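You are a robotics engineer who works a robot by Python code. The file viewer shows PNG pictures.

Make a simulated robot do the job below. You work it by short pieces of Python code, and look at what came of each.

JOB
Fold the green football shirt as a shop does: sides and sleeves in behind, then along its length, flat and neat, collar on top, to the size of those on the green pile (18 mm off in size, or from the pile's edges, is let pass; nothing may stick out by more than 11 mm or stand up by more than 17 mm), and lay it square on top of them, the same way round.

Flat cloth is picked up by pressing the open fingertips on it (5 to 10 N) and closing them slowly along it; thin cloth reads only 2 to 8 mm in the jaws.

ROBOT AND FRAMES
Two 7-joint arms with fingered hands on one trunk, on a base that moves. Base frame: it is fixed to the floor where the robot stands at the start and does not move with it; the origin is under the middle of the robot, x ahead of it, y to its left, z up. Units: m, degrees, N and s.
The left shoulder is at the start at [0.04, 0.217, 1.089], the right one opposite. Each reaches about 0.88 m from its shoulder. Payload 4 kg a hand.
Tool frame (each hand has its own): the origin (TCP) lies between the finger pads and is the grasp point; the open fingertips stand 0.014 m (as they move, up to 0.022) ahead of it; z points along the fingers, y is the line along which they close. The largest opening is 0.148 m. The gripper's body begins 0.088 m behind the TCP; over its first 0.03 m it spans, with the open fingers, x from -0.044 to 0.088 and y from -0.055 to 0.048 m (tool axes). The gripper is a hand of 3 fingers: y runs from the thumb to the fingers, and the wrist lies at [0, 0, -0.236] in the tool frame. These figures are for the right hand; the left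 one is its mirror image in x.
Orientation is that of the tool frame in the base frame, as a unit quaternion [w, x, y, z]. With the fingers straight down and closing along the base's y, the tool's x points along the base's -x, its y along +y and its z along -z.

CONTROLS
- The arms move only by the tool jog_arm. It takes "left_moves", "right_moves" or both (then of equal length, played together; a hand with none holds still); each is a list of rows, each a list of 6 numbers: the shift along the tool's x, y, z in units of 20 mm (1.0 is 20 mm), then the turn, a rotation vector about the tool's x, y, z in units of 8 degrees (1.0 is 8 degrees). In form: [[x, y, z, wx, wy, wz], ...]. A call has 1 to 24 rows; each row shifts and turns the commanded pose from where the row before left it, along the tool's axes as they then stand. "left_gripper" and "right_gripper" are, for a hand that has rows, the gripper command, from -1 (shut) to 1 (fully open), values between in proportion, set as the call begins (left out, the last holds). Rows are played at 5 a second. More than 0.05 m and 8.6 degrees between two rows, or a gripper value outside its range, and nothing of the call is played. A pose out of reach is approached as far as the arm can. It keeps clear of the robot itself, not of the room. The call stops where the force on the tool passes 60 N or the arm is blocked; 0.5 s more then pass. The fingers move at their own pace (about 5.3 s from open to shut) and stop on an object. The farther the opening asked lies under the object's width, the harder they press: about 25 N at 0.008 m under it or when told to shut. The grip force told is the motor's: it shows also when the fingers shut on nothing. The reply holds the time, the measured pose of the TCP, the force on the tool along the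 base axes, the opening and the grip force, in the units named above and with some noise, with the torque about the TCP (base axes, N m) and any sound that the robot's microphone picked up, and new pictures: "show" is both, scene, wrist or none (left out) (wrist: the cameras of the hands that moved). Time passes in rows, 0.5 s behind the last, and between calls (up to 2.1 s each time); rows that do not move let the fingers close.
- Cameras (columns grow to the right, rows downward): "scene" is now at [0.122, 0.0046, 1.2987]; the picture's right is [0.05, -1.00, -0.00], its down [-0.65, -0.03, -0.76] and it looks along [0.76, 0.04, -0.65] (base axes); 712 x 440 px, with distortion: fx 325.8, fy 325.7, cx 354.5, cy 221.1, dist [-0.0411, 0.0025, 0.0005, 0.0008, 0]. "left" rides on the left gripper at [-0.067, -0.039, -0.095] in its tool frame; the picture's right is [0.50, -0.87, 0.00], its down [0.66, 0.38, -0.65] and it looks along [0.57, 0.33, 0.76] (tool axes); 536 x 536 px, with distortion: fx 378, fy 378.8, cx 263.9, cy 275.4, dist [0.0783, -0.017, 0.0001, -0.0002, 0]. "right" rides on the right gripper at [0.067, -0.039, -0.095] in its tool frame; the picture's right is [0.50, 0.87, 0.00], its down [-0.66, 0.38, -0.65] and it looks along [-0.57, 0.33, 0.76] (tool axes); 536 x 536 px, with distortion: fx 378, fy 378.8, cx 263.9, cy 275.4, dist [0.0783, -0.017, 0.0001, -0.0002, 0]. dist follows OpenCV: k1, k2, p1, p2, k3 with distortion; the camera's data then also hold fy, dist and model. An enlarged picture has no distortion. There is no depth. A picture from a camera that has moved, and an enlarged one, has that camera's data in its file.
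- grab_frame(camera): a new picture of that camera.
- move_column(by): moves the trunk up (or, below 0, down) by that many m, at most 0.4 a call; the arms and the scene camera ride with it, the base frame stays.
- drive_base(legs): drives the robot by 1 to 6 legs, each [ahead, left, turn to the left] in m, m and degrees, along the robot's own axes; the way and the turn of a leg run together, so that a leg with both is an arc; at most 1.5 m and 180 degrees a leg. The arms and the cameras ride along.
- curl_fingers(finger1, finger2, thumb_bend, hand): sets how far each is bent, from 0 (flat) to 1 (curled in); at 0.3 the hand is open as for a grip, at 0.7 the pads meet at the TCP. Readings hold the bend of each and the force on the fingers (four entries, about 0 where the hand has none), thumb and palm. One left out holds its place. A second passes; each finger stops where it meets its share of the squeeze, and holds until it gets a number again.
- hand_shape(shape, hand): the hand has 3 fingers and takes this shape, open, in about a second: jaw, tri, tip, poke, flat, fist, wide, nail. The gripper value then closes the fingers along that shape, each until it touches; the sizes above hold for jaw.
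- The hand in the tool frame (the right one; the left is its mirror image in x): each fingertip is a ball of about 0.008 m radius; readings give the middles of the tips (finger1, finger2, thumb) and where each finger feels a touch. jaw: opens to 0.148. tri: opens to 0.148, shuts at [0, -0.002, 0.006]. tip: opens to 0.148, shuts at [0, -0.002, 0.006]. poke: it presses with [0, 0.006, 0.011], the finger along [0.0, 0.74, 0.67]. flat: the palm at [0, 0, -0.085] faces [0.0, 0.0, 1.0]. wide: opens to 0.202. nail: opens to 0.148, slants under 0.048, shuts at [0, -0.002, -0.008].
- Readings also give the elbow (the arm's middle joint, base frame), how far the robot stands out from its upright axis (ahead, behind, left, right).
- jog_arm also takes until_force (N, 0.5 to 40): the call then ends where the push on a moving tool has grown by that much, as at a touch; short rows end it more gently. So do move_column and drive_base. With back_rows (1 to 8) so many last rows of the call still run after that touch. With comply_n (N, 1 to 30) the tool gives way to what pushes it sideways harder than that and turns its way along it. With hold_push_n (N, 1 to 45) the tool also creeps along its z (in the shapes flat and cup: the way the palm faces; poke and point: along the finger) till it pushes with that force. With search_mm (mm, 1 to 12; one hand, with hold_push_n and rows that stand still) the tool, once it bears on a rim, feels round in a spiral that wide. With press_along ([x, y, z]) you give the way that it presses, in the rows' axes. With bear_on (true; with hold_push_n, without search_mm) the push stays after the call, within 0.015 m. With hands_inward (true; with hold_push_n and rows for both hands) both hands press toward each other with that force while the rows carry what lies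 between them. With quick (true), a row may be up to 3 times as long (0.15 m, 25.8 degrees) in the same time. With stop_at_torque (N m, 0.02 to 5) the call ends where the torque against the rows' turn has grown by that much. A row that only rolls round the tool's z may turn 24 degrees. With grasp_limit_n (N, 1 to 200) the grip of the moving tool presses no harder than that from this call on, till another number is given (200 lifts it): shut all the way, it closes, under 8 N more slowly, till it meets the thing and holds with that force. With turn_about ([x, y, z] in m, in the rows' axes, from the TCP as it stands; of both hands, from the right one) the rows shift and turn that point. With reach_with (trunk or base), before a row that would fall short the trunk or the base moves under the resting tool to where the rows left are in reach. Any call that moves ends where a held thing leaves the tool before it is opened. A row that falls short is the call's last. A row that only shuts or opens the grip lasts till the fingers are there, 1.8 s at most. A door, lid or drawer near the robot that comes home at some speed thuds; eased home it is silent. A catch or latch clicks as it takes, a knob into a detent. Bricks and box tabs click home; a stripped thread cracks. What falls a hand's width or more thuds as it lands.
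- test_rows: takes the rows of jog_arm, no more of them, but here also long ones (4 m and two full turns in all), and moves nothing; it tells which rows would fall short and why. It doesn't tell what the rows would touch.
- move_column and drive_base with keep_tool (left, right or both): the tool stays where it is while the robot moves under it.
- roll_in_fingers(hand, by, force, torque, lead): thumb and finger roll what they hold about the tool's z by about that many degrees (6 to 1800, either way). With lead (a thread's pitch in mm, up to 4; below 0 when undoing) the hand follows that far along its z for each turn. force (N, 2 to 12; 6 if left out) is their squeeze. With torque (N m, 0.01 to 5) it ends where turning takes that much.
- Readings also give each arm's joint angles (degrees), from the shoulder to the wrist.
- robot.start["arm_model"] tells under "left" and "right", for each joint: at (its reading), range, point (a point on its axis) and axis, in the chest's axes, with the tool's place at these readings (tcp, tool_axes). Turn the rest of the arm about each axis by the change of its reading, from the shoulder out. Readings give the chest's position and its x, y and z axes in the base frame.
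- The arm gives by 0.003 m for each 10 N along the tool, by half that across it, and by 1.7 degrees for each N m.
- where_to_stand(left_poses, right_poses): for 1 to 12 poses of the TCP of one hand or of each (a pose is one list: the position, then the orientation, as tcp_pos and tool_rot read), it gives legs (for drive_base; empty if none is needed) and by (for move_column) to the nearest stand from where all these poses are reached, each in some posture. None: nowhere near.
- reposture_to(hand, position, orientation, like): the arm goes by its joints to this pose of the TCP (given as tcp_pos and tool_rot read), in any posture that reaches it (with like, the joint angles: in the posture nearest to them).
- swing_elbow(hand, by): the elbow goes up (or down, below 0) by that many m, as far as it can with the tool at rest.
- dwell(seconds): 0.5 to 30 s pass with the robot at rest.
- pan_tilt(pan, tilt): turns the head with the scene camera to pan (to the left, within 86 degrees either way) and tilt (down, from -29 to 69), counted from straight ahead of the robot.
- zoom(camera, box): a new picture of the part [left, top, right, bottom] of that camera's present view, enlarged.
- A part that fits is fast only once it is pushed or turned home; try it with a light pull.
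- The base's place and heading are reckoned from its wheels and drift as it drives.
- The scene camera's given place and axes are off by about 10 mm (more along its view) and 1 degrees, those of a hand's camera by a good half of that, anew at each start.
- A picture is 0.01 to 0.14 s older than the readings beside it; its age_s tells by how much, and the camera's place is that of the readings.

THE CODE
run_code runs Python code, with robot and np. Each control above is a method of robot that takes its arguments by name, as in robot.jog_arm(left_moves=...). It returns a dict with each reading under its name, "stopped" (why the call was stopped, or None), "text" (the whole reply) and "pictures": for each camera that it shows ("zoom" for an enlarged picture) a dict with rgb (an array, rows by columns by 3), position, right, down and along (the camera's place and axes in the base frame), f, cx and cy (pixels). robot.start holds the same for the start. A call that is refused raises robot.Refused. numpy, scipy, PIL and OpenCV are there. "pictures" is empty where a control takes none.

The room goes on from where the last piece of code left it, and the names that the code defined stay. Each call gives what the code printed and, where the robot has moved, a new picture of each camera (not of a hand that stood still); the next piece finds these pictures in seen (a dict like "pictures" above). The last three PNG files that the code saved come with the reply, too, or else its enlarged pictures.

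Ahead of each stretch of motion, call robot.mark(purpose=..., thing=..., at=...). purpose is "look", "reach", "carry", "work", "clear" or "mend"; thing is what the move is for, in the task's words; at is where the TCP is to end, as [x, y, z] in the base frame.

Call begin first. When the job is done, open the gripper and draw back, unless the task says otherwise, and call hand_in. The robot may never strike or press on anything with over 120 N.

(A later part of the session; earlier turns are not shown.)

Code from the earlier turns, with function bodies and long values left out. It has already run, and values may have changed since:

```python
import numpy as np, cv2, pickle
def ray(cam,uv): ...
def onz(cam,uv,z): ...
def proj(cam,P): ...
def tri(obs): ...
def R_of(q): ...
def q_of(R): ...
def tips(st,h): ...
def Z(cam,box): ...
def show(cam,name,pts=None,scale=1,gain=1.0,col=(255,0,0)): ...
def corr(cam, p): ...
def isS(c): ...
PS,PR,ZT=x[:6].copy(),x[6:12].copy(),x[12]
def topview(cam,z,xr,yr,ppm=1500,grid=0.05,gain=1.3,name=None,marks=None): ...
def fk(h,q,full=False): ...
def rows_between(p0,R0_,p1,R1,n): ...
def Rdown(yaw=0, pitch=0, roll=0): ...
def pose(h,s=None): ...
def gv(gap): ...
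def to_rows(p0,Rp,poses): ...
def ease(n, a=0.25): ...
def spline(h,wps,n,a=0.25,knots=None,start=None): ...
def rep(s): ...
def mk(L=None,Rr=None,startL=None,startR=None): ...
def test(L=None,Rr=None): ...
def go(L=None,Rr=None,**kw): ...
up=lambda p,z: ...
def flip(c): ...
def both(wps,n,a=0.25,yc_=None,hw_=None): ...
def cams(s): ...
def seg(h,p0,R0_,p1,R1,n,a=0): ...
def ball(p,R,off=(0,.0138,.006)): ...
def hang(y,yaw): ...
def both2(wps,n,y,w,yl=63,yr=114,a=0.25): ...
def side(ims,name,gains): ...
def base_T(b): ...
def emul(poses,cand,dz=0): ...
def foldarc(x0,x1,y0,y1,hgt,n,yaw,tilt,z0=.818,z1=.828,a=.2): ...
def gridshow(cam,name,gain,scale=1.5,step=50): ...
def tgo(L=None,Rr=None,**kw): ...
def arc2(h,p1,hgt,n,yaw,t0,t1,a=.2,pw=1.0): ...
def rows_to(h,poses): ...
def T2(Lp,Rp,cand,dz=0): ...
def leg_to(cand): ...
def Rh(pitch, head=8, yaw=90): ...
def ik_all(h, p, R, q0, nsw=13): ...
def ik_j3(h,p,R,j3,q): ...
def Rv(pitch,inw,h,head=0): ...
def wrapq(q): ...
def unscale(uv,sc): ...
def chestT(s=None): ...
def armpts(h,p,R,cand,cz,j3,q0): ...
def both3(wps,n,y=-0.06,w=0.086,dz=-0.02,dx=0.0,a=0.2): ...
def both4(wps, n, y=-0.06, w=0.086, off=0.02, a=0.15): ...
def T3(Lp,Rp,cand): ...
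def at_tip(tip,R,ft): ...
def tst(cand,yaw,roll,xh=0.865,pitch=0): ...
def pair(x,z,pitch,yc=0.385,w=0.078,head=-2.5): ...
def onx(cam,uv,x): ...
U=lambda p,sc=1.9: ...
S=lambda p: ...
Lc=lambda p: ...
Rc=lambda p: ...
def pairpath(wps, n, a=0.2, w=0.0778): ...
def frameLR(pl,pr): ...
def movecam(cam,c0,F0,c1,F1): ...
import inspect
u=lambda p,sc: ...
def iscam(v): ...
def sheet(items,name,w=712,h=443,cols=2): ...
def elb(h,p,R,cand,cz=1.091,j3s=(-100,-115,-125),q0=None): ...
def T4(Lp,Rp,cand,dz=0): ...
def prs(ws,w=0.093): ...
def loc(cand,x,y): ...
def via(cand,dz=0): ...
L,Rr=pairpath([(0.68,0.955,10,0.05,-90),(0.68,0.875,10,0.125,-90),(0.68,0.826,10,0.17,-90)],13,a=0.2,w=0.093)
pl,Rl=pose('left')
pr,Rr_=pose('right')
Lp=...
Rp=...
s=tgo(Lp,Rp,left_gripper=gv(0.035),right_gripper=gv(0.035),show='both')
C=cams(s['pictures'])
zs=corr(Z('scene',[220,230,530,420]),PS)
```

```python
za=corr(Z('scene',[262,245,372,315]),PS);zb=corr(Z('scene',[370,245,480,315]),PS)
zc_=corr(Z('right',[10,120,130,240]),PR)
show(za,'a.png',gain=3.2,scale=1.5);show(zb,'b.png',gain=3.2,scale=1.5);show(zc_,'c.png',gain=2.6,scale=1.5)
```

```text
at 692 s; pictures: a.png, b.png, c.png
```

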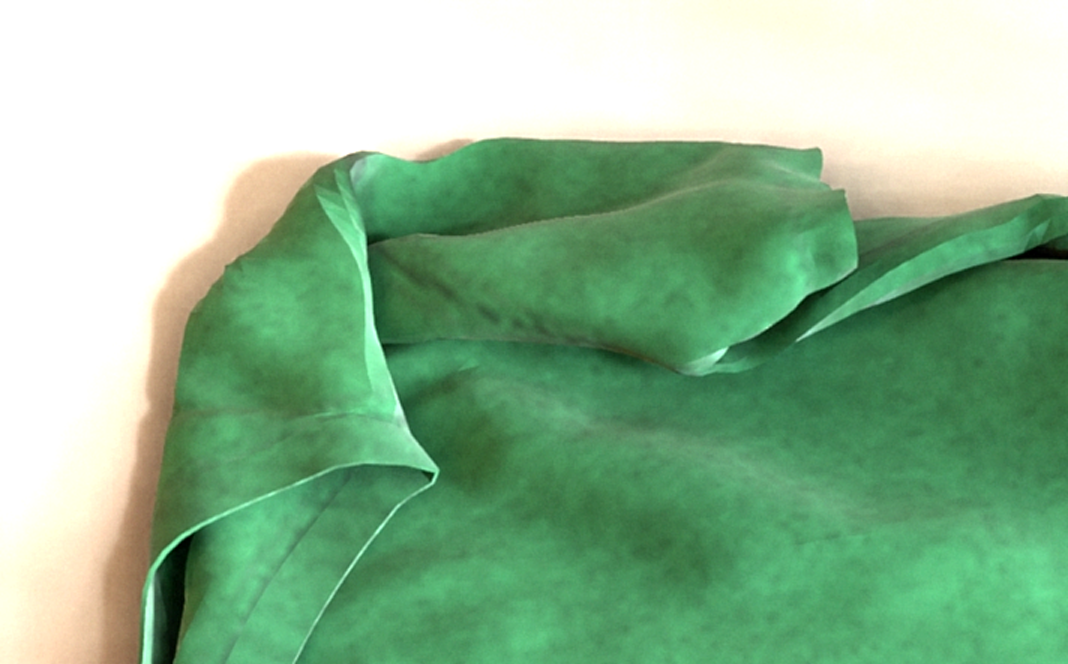

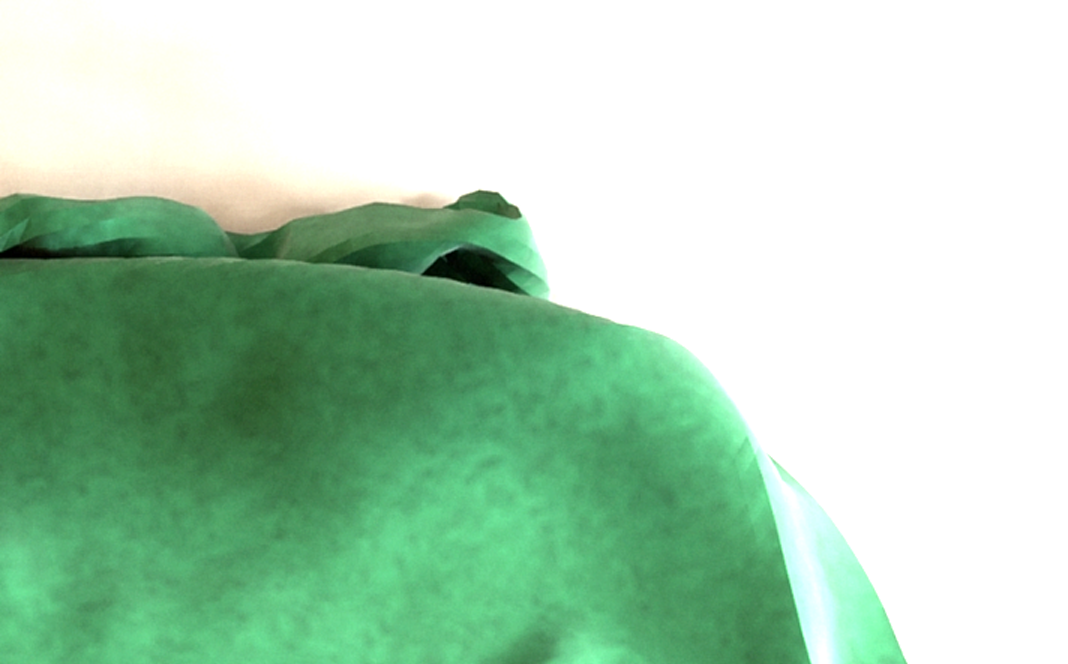

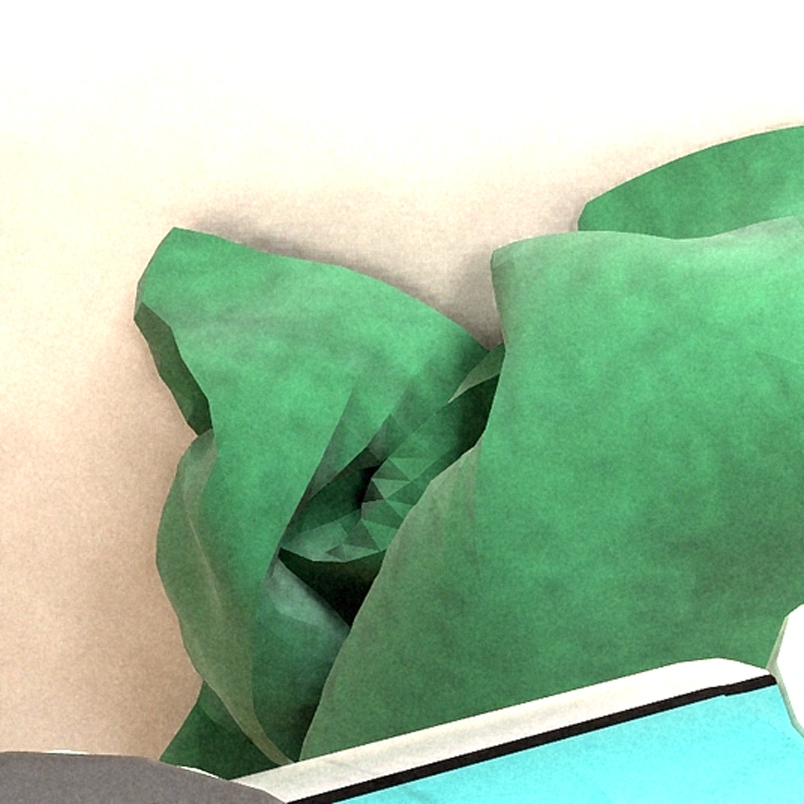

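```python
za=corr(Z('scene',[262,315,372,385]),PS);zb=corr(Z('scene',[400,300,490,360]),PS)
zc_=corr(Z('right',[190,150,300,260]),PR)
show(za,'a.png',gain=3.2,scale=1.5);show(zb,'b.png',gain=3.2,scale=1.5);show(zc_,'c.png',gain=2.6,scale=1.5)
```

```text
at 692 s; pictures: a.png, b.png, c.png
```

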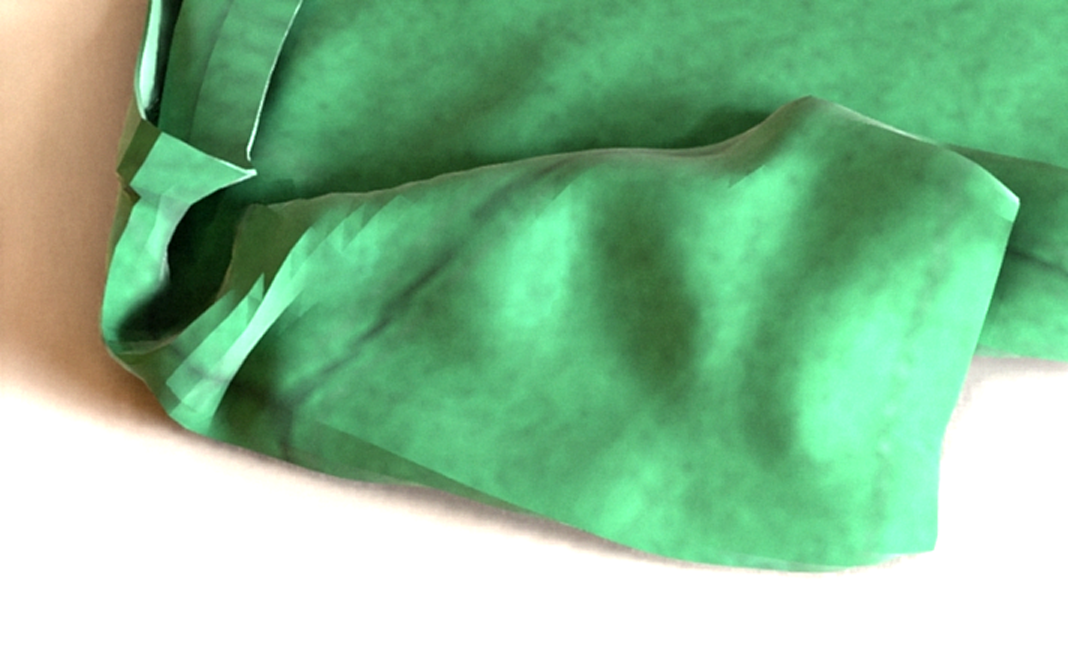

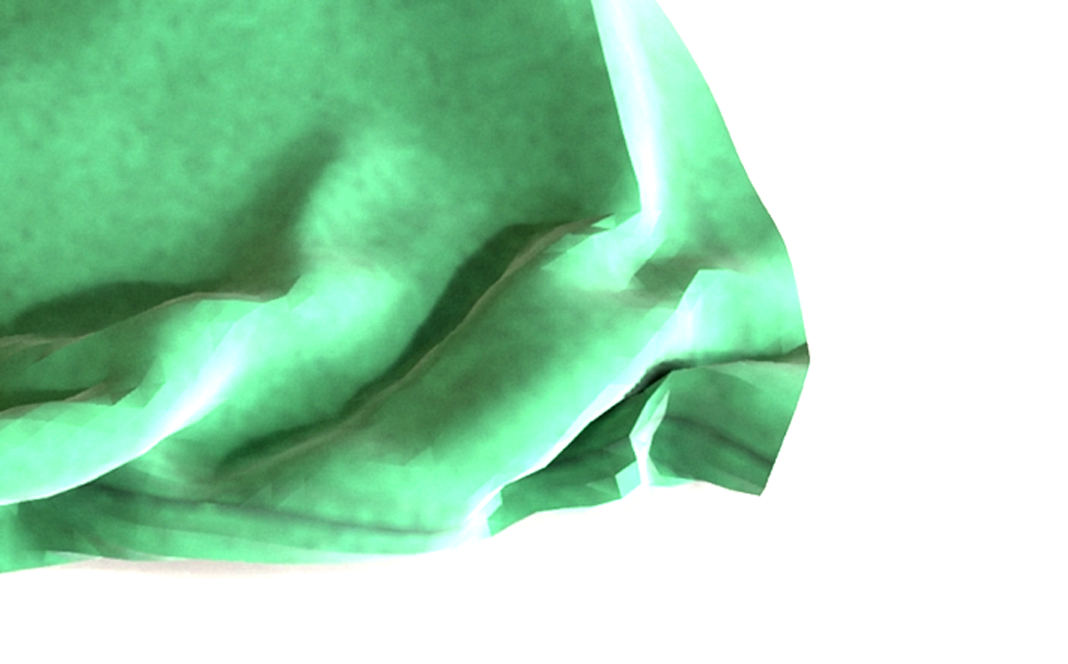

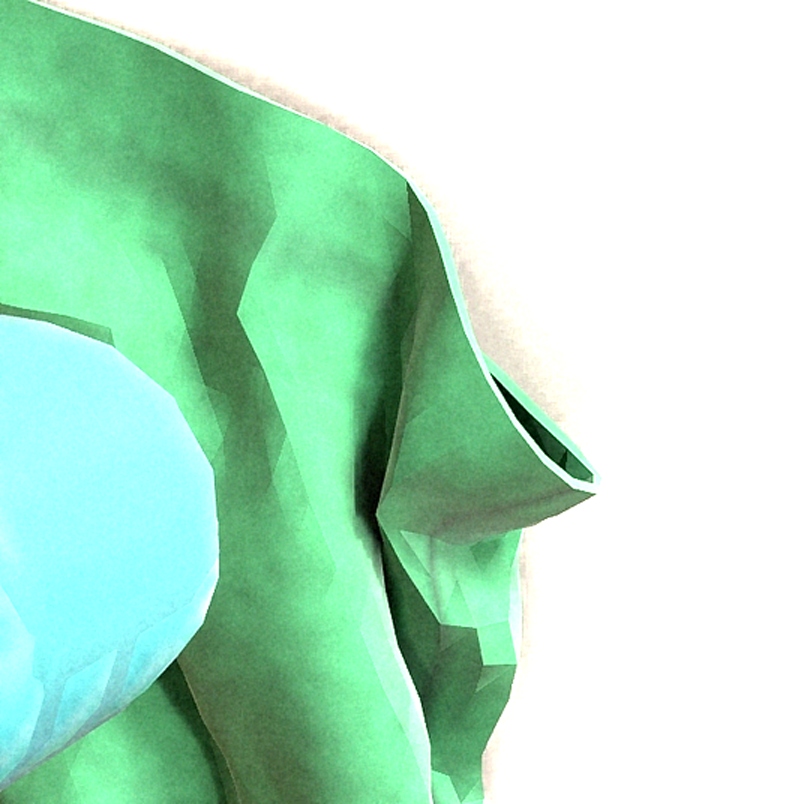

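```python
print(tri([(zb,u((762,494),1.5)),(zc_,u((597,490),1.5))]))
print(onz(za,u((290,455),1.5),0.81),onz(za,u((290,410),1.5),0.815),onz(za,u((935,548),1.5),0.806))
topview(zs,0.808,(0.45,0.92),(-0.38,0.25),ppm=1800,gain=2.8,name='a.png')
for cand in [(0.17,0.0,0),(0.17,-0.04,0)]:
    Lp=[(np.array([0.65,0.1,0.95]),Rh(12,0)),(np.array([0.575,0.13,0.817]),Rh(10,0)),(np.array([0.62,0.15,1.05]),Rh(20,0)),(np.array([0.75,0.15,1.26]),Rh(40,0)),(np.array([0.95,0.15,1.25]),Rh(60,0)),(np.array([0.85,0.15,1.15]),Rh(45,0)),(np.array([0.65,0.15,0.97]),Rh(20,0)),(np.array([0.53,0.15,0.83]),Rh(5,0))]
    Rp=[(np.array([0.61,-0.25,0.9]),Rh(12,0)),(np.array([0.615,-0.225,0.817]),Rh(10,0)),(np.array([0.62,-0.26,1.05]),Rh(20,0)),(np.array([0.75,-0.27,1.29]),Rh(40,0)),(np.array([0.95,-0.27,1.28]),Rh(60,0)),(np.array([0.85,-0.27,1.18]),Rh(45,0)),(np.array([0.65,-0.27,1.0]),Rh(20,0)),(np.array([0.50,-0.27,0.83]),Rh(5,0))]
    print(cand,T4(Lp,Rp,cand,0))
```

```text
(array([ 0.6045, -0.2296,  0.8116]), [array([3.9, 5.6]), array([-9.9,  1. ])])
[[0.5628 0.133  0.81  ]] [[0.5703 0.1335 0.815 ]] [[ 0.5469 -0.0067  0.806 ]]
(0.17, 0.0, 0) every row is in reach | 
(0.17, -0.04, 0) every row is in reach |
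at 692 s; pictures: scene, a.png
```

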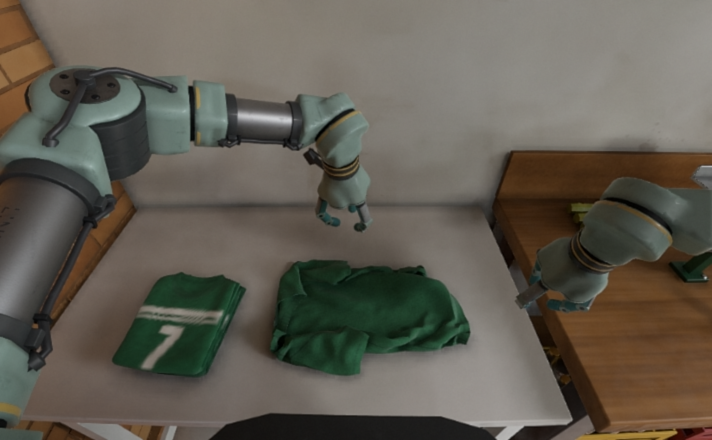

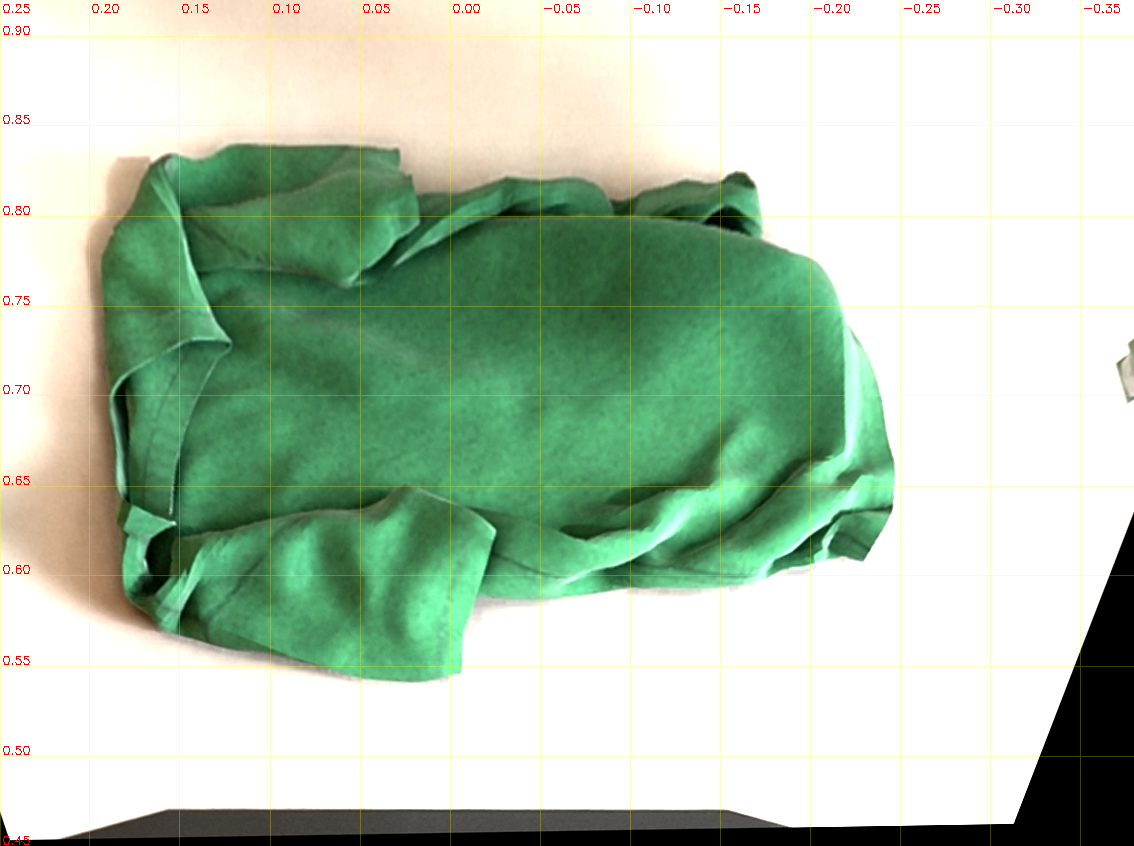

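```python
robot.mark(purpose='mend',thing='green shirt: pinch its near shoulder seam and hem corner to hang it out flat',at=[0.568,0.128,0.817])
Lp=spline('left',[(np.array([0.62,0.11,0.93]),Rh(11,-10)),(np.array([0.568,0.128,0.852]),Rh(9,-10))],12)
Rp=spline('right',[(np.array([0.605,-0.245,0.92]),Rh(11,0)),(np.array([0.608,-0.219,0.852]),Rh(9,0))],12)
s=tgo(Lp,Rp,left_gripper=gv(0.03),right_gripper=gv(0.025),show='both')
C=cams(s['pictures'])
tl=tips(s,'left');tr=tips(s,'right')
show(C['right'],'b.png',gain=2.2,scale=1.6,pts=[up(t,0.806) for t in tr])
show(C['left'],'c.png',gain=5,scale=1.6,pts=[up(t,0.806) for t in tl])
print(tl,tr)
```

```text
t 695.7 stopped None base [0.1701, -0.0003, -0.1] chest z 1.2557
left [0.5687, 0.1286, 0.851] z [ 0.16 -0.03 -0.99] y [-0.97  0.17 -0.16] F [0.2, -1.6, 0.4] gap 0.0308 gf 0.0 ff [0.0, 0.2, 0.0, 0.1, 0.1, 0.0] q [87.7, 29.9, -124.2, 122.6, -143.8, 73.2, 73.6] elb [0.537, 0.378, 1.226]
right [0.6071, -0.2184, 0.8517] z [ 0.16  0.   -0.99] y [-0.99 -0.01 -0.16] F [1.2, -0.1, 2.0] gap 0.0246 gf 0.0 ff [0.0, 0.0, 0.0, 0.1, 0.1, 0.1] q [87.6, 43.1, -121.9, 116.7, -138.1, 70.4, 64.0] elb [0.491, -0.447, 1.229]
[[0.5625 0.1498 0.8431]
 [0.5553 0.1117 0.8429]
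 [0.5924 0.125  0.849 ]] [[ 0.5979 -0.2362  0.8445]
 [ 0.5982 -0.2001  0.8442]
 [ 0.6286 -0.2191  0.8488]]
at 696 s; pictures: scene, right, left, b.png, c.png
```

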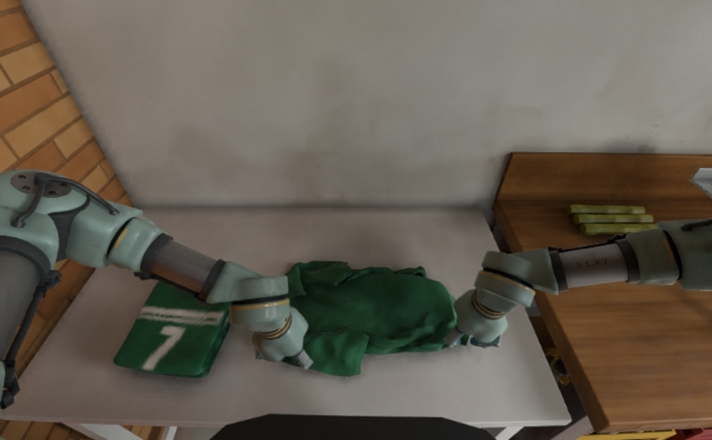

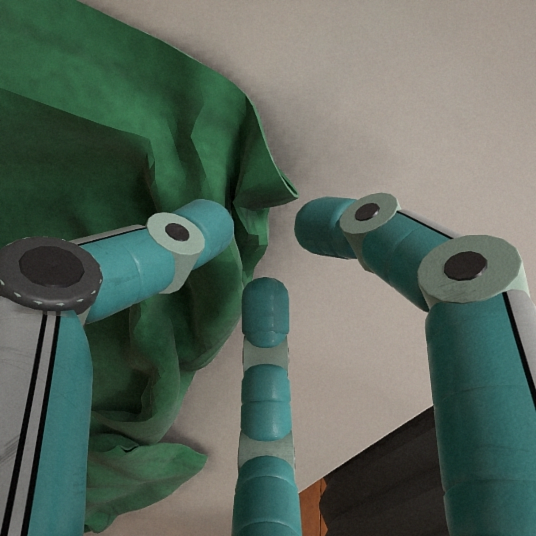

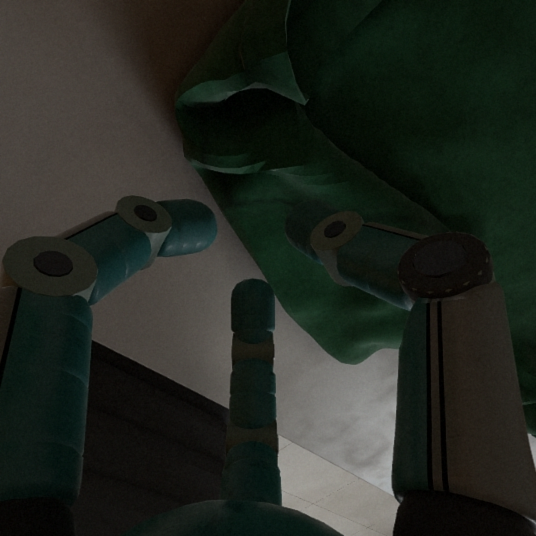

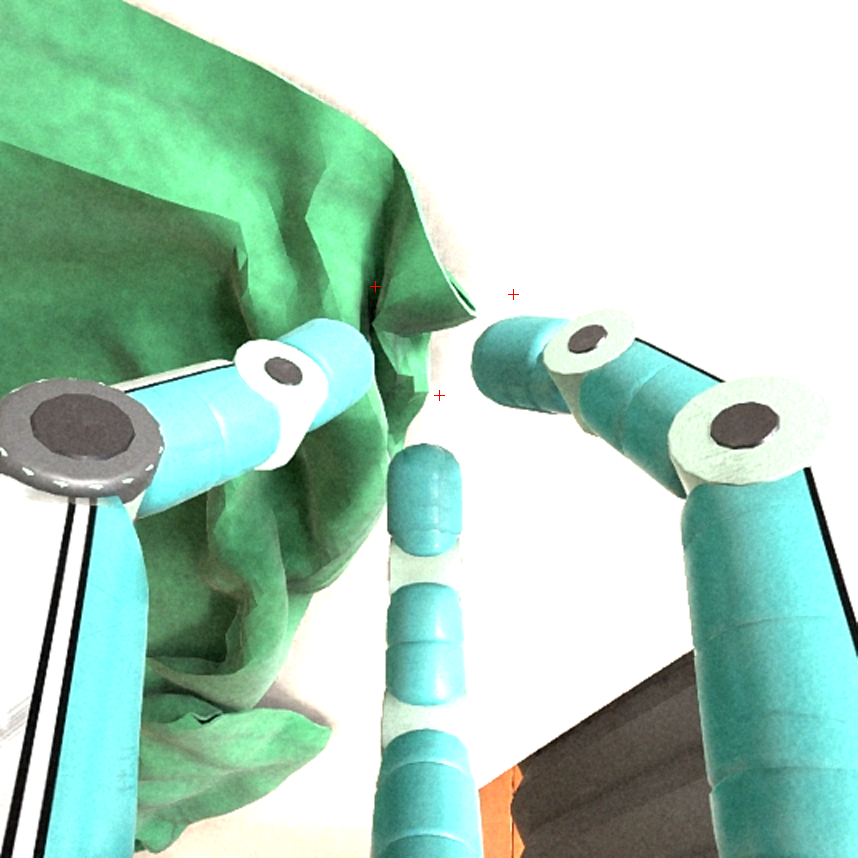

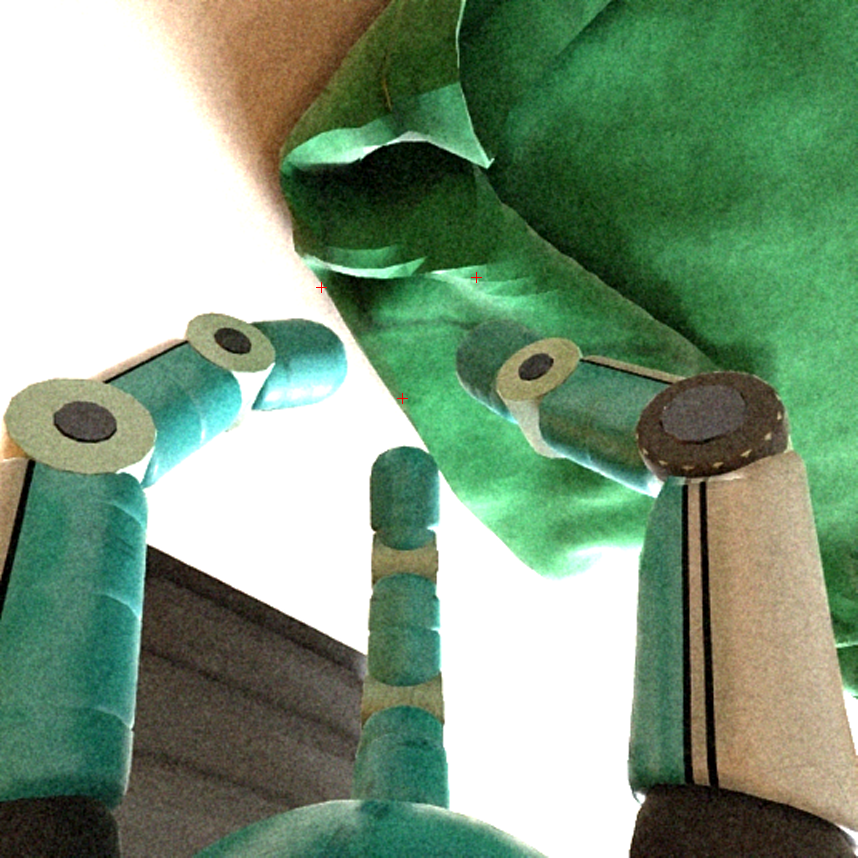

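```python
def touch(hs,zmin,f=4.5,step=0.004,**kw):
    # lower the named hands together till one touches, then the other
    P={h:pose(h) for h in hs};n=int(np.ceil(max(P[h][0][2]-zmin for h in hs)/step))
    rows={h:[(P[h][0]-[0,0,(P[h][0][2]-zmin)*k/n],P[h][1]) for k in range(1,n+1)] for h in hs}
    return tgo(rows.get('left'),rows.get('right'),until_force=f,**kw)
def shut(hs,push=6,n=8,**kw):
    a={}
    for h in hs: a[h+'_moves']=[[0,0,0,0,0,0]]*n;a[h+'_gripper']=-1
    return rep(robot.jog_arm(**a,hold_push_n=push,**kw))
s=tgo(spline('left',[(np.array([0.564,0.131,0.828]),Rh(7,-10))],3,a=0),spline('right',[(np.array([0.607,-0.221,0.828]),Rh(7,0))],3,a=0))
s=touch(['left','right'],0.808)
print(tips(s,'left'),tips(s,'right'))
```

```text
t 697.2 stopped None base [0.1701, -0.0003, -0.1] chest z 1.2557
left [0.5636, 0.13, 0.8283] z [ 0.12 -0.02 -0.99] y [-0.98  0.17 -0.12] F [0.5, -1.5, 0.9] gap 0.0308 gf 0.0 ff [0.0, 0.0, 0.0, 0.0, 0.0, 0.1] q [84.8, 29.4, -124.5, 119.6, -142.9, 71.8, 72.2] elb [0.537, 0.375, 1.21]
right [0.6072, -0.2213, 0.8282] z [ 0.12 -0.01 -0.99] y [-0.99  0.   -0.12] F [0.9, 0.2, 1.7] gap 0.0246 gf 0.1 ff [0.0, 0.1, 0.0, 0.0, 0.0, 0.0] q [84.7, 42.0, -121.8, 112.7, -136.7, 68.8, 62.6] elb [0.494, -0.442, 1.214]
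t 699.0 stopped stopped in row 6 (right hand): the force on the tool changed by as much as was asked; the commanded pose now lies on the row's line, as far along as the tool got base [0.1701, -0.0003, -0.1] chest z 1.2557
left [0.5641, 0.1298, 0.8163] z [ 0.12 -0.02 -0.99] y [-0.98  0.17 -0.12] F [0.3, -0.9, 2.6] gap 0.0302 gf 0.1 ff [1.3, 0.8, 0.1, 0.1, 0.1, 0.0] q [83.1, 29.1, -124.5, 118.0, -143.8, 71.2, 72.0] elb [0.536, 0.373, 1.2]
right [0.6078, -0.2218, 0.8168] z [ 0.12 -0.   -0.99] y [-0.99  0.   -0.12] F [0.7, 0.7, 3.0] gap 0.0254 gf 0.1 ff [0.1, 1.5, 0.1, 0.0, 0.0, 0.0] q [83.0, 41.7, -121.6, 111.2, -137.3, 68.0, 62.6] elb [0.494, -0.44, 1.206]
[[0.5575 0.1511 0.8088]
 [0.5504 0.1129 0.8086]
 [0.5877 0.1263 0.8134]] [[ 0.5982 -0.2396  0.8101]
 [ 0.5988 -0.2035  0.8095]
 [ 0.6292 -0.2227  0.8131]]
at 699 s; pictures: scene, right, left
```

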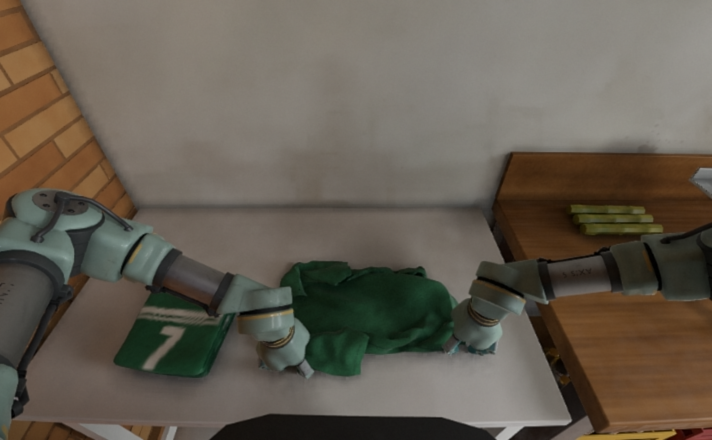

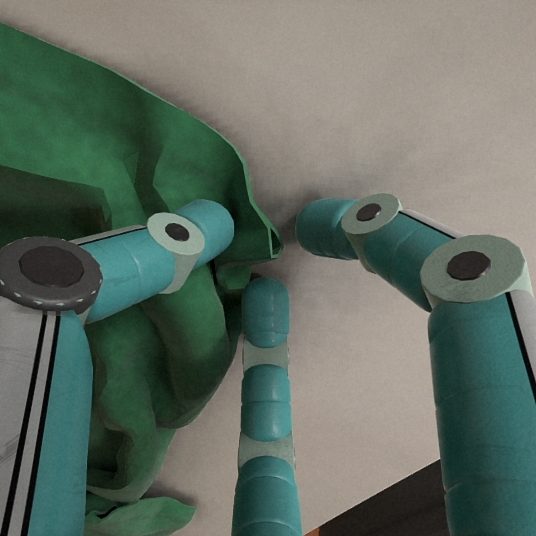

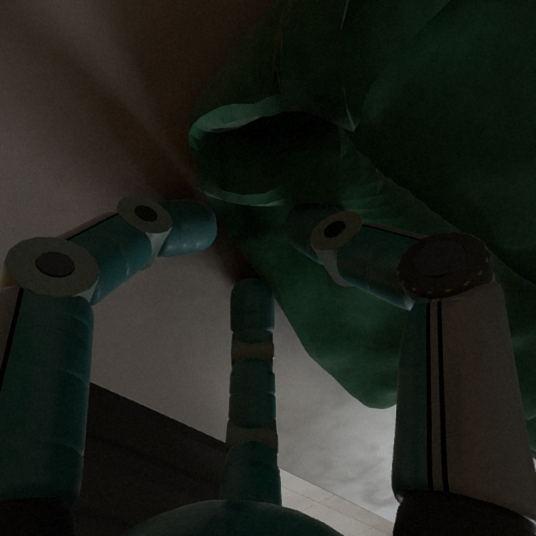

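```python
s=shut(['left','right'],push=6,n=8)
pl,Rl=pose('left');pr,Rr_=pose('right')
Lp=spline('left',[(pl+[0,0,0.03],Rl),(np.array([0.60,0.135,0.96]),Rh(14,-3))],9)
Rp=spline('right',[(pr+[0,0,0.03],Rr_),(np.array([0.61,-0.245,0.97]),Rh(14,0))],9)
s=tgo(Lp,Rp,show='both')
C=cams(s['pictures'])
show(C['scene'],'a.png',gain=2.6,scale=1.6)
```

```text
t 702.6 stopped None base [0.1701, -0.0003, -0.1] chest z 1.2558
left [0.564, 0.1291, 0.8164] z [ 0.12 -0.03 -0.99] y [-0.98  0.17 -0.12] F [0.2, -2.7, 5.2] gap 0.0 gf 24.9 ff [0.0, 0.0, 0.0, 0.0, 0.0, 0.0] q [83.0, 29.2, -124.3, 117.9, -143.9, 71.2, 71.9] elb [0.536, 0.373, 1.199]
right [0.6079, -0.2218, 0.8174] z [ 0.12 -0.01 -0.99] y [-0.99  0.   -0.12] F [0.2, 0.4, 7.0] gap 0.0 gf 24.6 ff [5.3, 0.0, 0.0, 0.0, 0.1, 0.1] q [83.0, 41.7, -121.5, 111.1, -137.3, 68.0, 62.4] elb [0.494, -0.44, 1.2049]
t 705.0 stopped None base [0.1701, -0.0003, -0.1] chest z 1.2563
left [0.6007, 0.1357, 0.957] z [ 0.23 -0.   -0.97] y [-0.97  0.05 -0.23] F [0.3, -1.8, -0.7] gap 0.0 gf 24.8 ff [0.0, 0.1, 0.1, 0.0, 0.0, 0.1] q [100.1, 32.9, -117.9, 127.4, -135.0, 81.2, 73.3] elb [0.528, 0.393, 1.3]
right [0.6091, -0.2453, 0.9678] z [ 0.24  0.   -0.97] y [-0.97 -0.   -0.24] F [1.5, 0.2, 0.7] gap 0.0 gf 25.2 ff [0.0, 0.0, 0.0, 0.0, 0.1, 0.0] q [103.1, 51.8, -119.9, 127.8, -132.6, 78.8, 57.8] elb [0.451, -0.487, 1.298]
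at 705 s; pictures: scene, right, left, a.png
```

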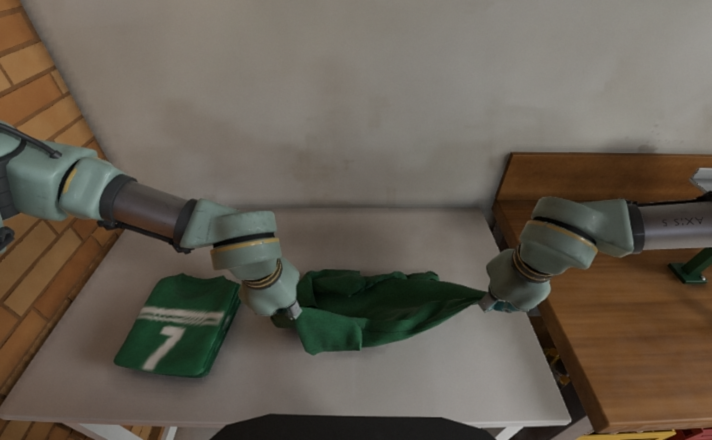

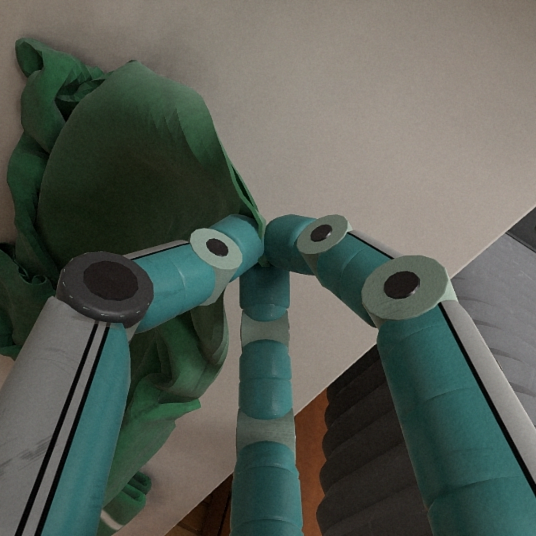

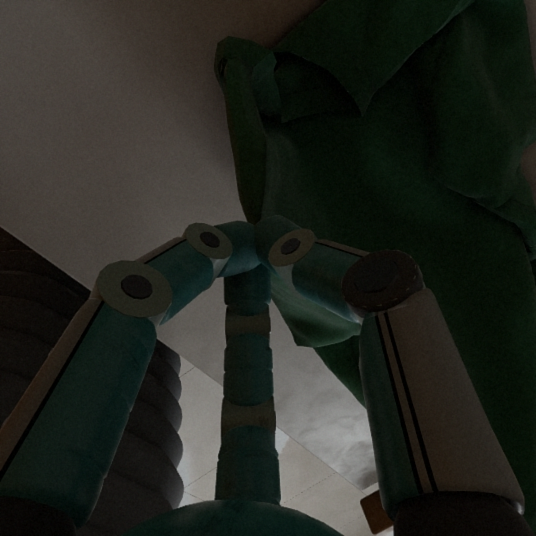

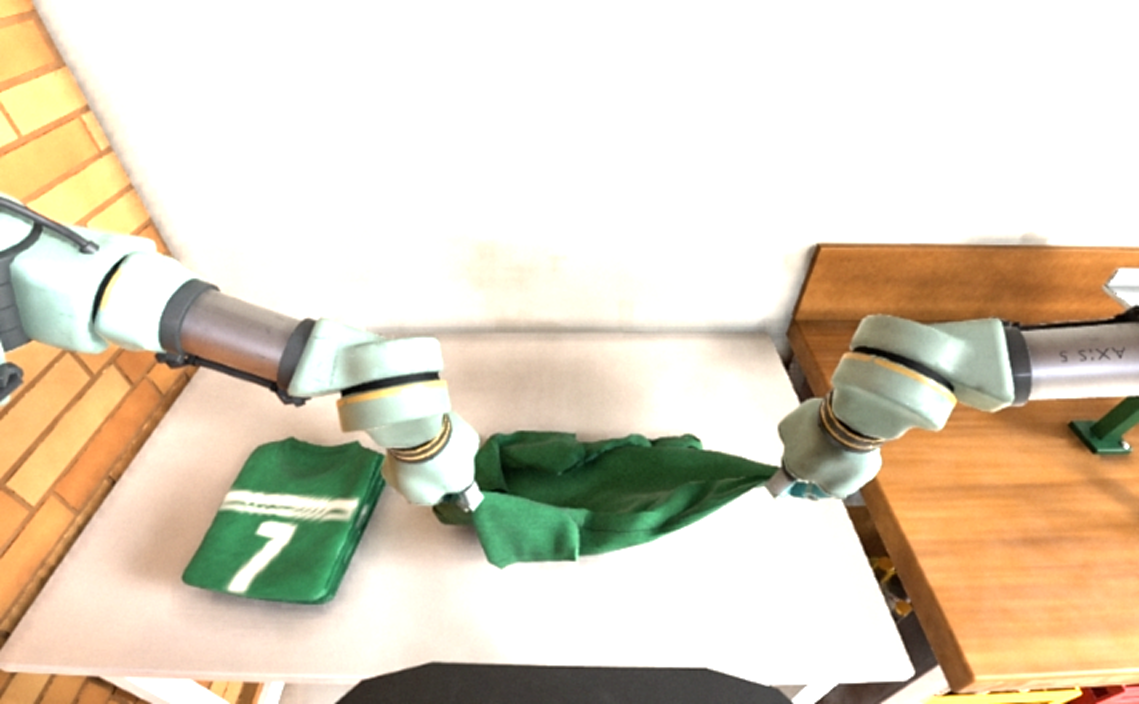

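```python
robot.mark(purpose='mend',thing='green shirt: hang it out by its near side and lay it flat, face down',at=[0.52,0.14,0.83])
Lp=spline('left',[(np.array([0.68,0.138,1.13]),Rh(25,0)),(np.array([0.83,0.14,1.275]),Rh(45,0))],16)
Rp=spline('right',[(np.array([0.685,-0.255,1.15]),Rh(25,0)),(np.array([0.83,-0.265,1.30]),Rh(45,0))],16)
s=tgo(Lp,Rp,show='both')
C=cams(s['pictures'])
show(C['scene'],'a.png',gain=2.6,scale=1.6)
```

```text
t 709.1 stopped None base [0.1701, -0.0003, -0.1] chest z 1.2558
left [0.8288, 0.1423, 1.2755] z [ 0.71 -0.   -0.7 ] y [-0.7  -0.   -0.71] F [-0.3, -2.2, -3.0] gap 0.0 gf 24.6 ff [0.0, 0.0, 0.0, 0.0, 0.0, 0.0] q [124.4, 29.0, -108.3, 93.3, -124.4, 79.5, 45.9] elb [0.49, 0.369, 1.437]
right [0.8288, -0.2657, 1.3022] z [ 0.71 -0.   -0.7 ] y [-0.7   0.   -0.71] F [4.1, 0.3, 3.1] gap 0.0 gf 24.9 ff [0.0, 0.0, 0.0, 0.0, 0.0, 0.0] q [126.1, 42.9, -106.8, 91.4, -120.9, 79.1, 29.0] elb [0.445, -0.444, 1.419]
at 709 s; pictures: scene, right, left, a.png
```

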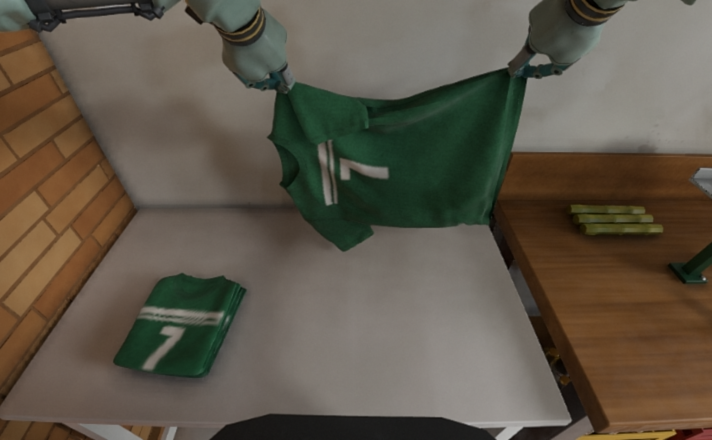

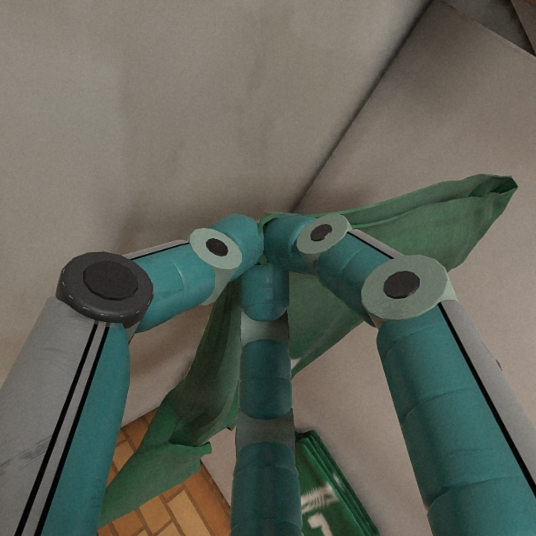

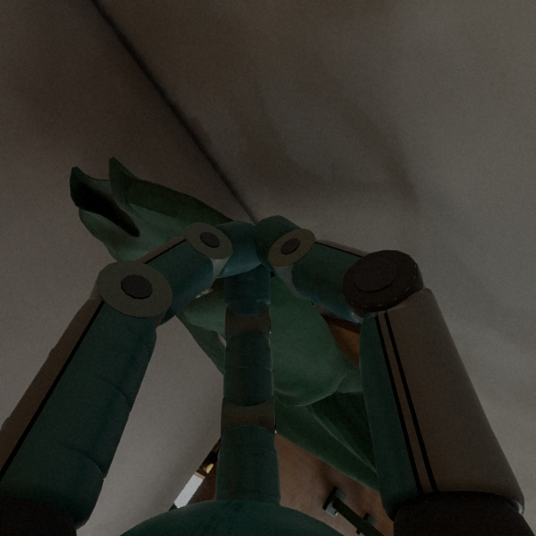

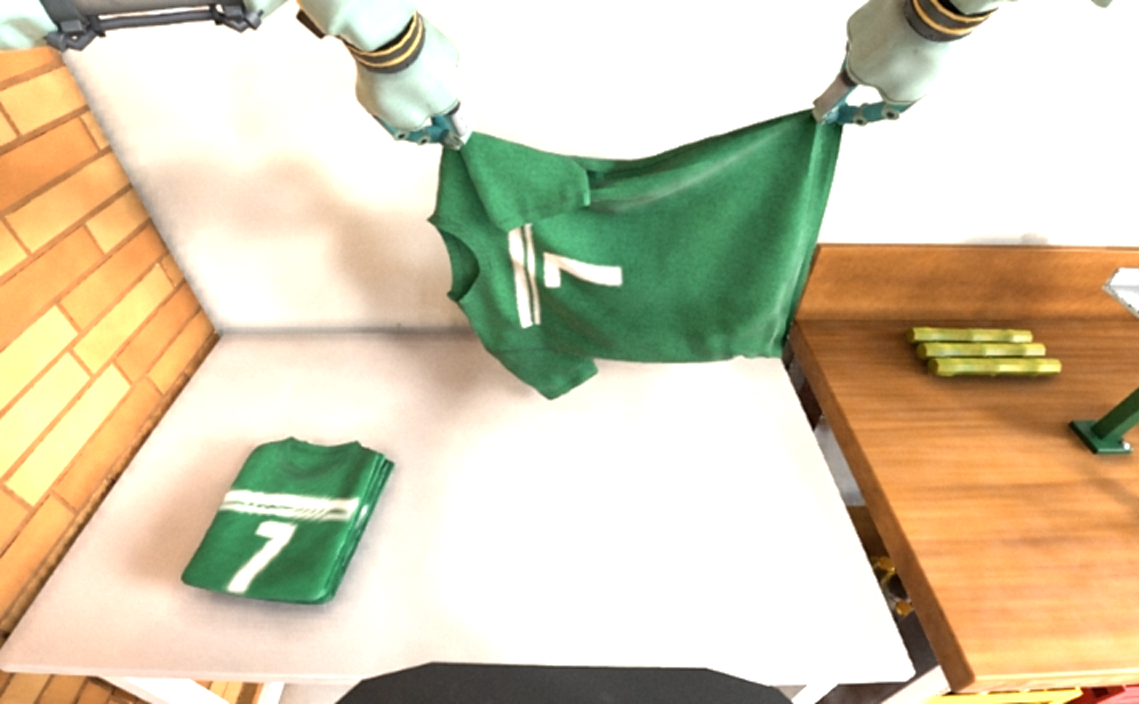

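```python
zs=corr(Z('scene',[250,55,550,260]),PS)
show(zs,'a.png',gain=3.0,scale=1.6)
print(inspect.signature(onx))
for nm,uv in [('tip near',(267,137)),('tip far',(280,184)),('sleeve tip far',(343,251)),('sleeve low far',(374,232)),('armpit far',(371,225)),('hem far',(488,224)),('mid far',(430,227)),('top mid',(395,100)),('stripe a',(318,145)),('stripe b',(325,205)),('7foot',(389,172))]:
    print(nm,onx(C['scene'],uv,0.835).round(3))
```

```text
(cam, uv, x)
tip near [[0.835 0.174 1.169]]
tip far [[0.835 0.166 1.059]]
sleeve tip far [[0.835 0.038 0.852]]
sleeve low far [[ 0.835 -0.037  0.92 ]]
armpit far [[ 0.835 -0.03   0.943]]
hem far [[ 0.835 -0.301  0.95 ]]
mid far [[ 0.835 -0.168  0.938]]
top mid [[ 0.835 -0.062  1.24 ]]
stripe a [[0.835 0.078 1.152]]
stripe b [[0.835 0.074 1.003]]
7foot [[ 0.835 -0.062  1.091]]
at 711 s; pictures: a.png
```

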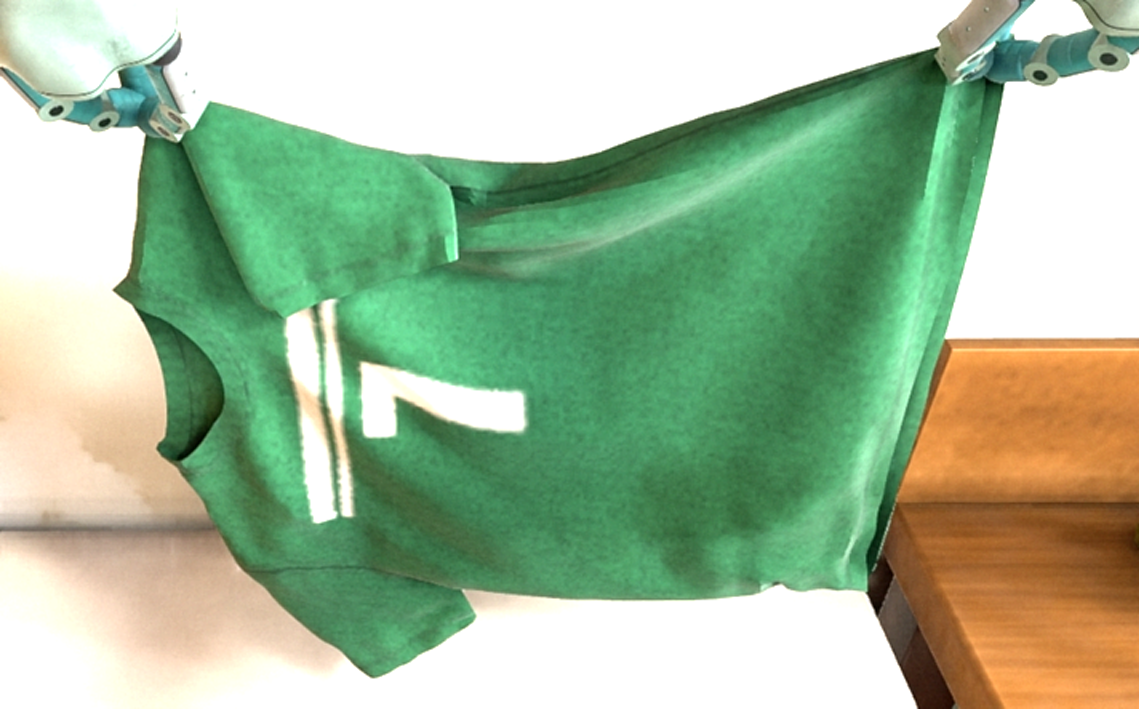

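```python
def duo(wps,n,a=0.2,knots=None):
    # wps: (left xyz, right xyz, pitch)
    return (spline('left',[(np.array(w[0],float),Rh(w[2],0)) for w in wps],n,a=a,knots=knots),
            spline('right',[(np.array(w[1],float),Rh(w[2],0)) for w in wps],n,a=a,knots=knots))
Lp,Rp=duo([((0.98,0.147,1.238),(0.98,-0.272,1.256),62)],9,a=0.4)
s=tgo(Lp,Rp)
Lp,Rp=duo([((0.95,0.147,1.212),(0.95,-0.272,1.23),58),((0.905,0.147,1.15),(0.905,-0.272,1.168),52),((0.83,0.147,1.112),(0.825,-0.272,1.13),44),((0.70,0.147,1.01),(0.69,-0.272,1.025),28),((0.60,0.147,0.91),(0.58,-0.272,0.915),14),((0.525,0.147,0.84),(0.50,-0.272,0.842),4)],17,a=0.08)
test(Lp,Rp)
s=tgo(Lp,Rp,show='both')
C=cams(s['pictures'])
zs=corr(Z('scene',[220,215,530,410]),PS)
show(zs,'a.png',gain=2.8,scale=1.6)
topview(zs,0.806,(0.45,1.0),(-0.38,0.25),ppm=1700,gain=2.8,name='b.png')
```

```text
t 713.9 stopped None base [0.1701, -0.0003, -0.1] chest z 1.2559
left [0.9793, 0.1469, 1.2386] z [ 0.88  0.   -0.47] y [-0.47  0.   -0.88] F [0.0, -1.8, -4.2] gap 0.0 gf 25.2 ff [0.0, 0.0, 0.0, 0.0, 0.0, 0.0] q [107.7, 21.3, -105.9, 68.6, -141.7, 57.9, 51.9] elb [0.546, 0.323, 1.355]
right [0.9793, -0.2722, 1.255] z [ 0.88  0.   -0.48] y [-0.48  0.   -0.88] F [5.2, -0.2, 3.3] gap 0.0 gf 24.8 ff [0.0, 0.0, 0.0, 0.0, 0.0, 0.0] q [107.6, 33.9, -102.4, 67.4, -131.6, 51.4, 36.3] elb [0.515, -0.395, 1.347]
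every row is in reach
left fingertips at the last pose, as now bent (base frame): [[0.525, 0.148, 0.832], [0.52, 0.139, 0.832], [0.534, 0.145, 0.833]]
right fingertips at the last pose, as now bent (base frame): [[0.498, -0.277, 0.834], [0.499, -0.264, 0.834], [0.511, -0.271, 0.835]]
t 718.8 stopped None base [0.1701, -0.0003, -0.1] chest z 1.2563
left [0.5255, 0.1446, 0.8399] z [ 0.07  0.   -1.  ] y [-1.    0.   -0.07] F [1.2, -1.5, 0.6] gap 0.0 gf 25.0 ff [0.0, 0.1, 0.0, 0.0, 0.0, 0.1] q [83.6, 32.7, -122.5, 126.2, -144.3, 78.3, 81.1] elb [0.527, 0.393, 1.205]
right [0.501, -0.2712, 0.8411] z [ 0.07  0.   -1.  ] y [-1.    0.   -0.07] F [0.8, 0.0, 0.9] gap 0.0 gf 24.8 ff [0.0, 0.0, 0.0, 0.0, 0.1, 0.0] q [84.6, 56.3, -126.1, 131.2, -146.9, 73.7, 65.3] elb [0.428, -0.507, 1.219]
at 719 s; pictures: scene, right, left, a.png, b.png
```

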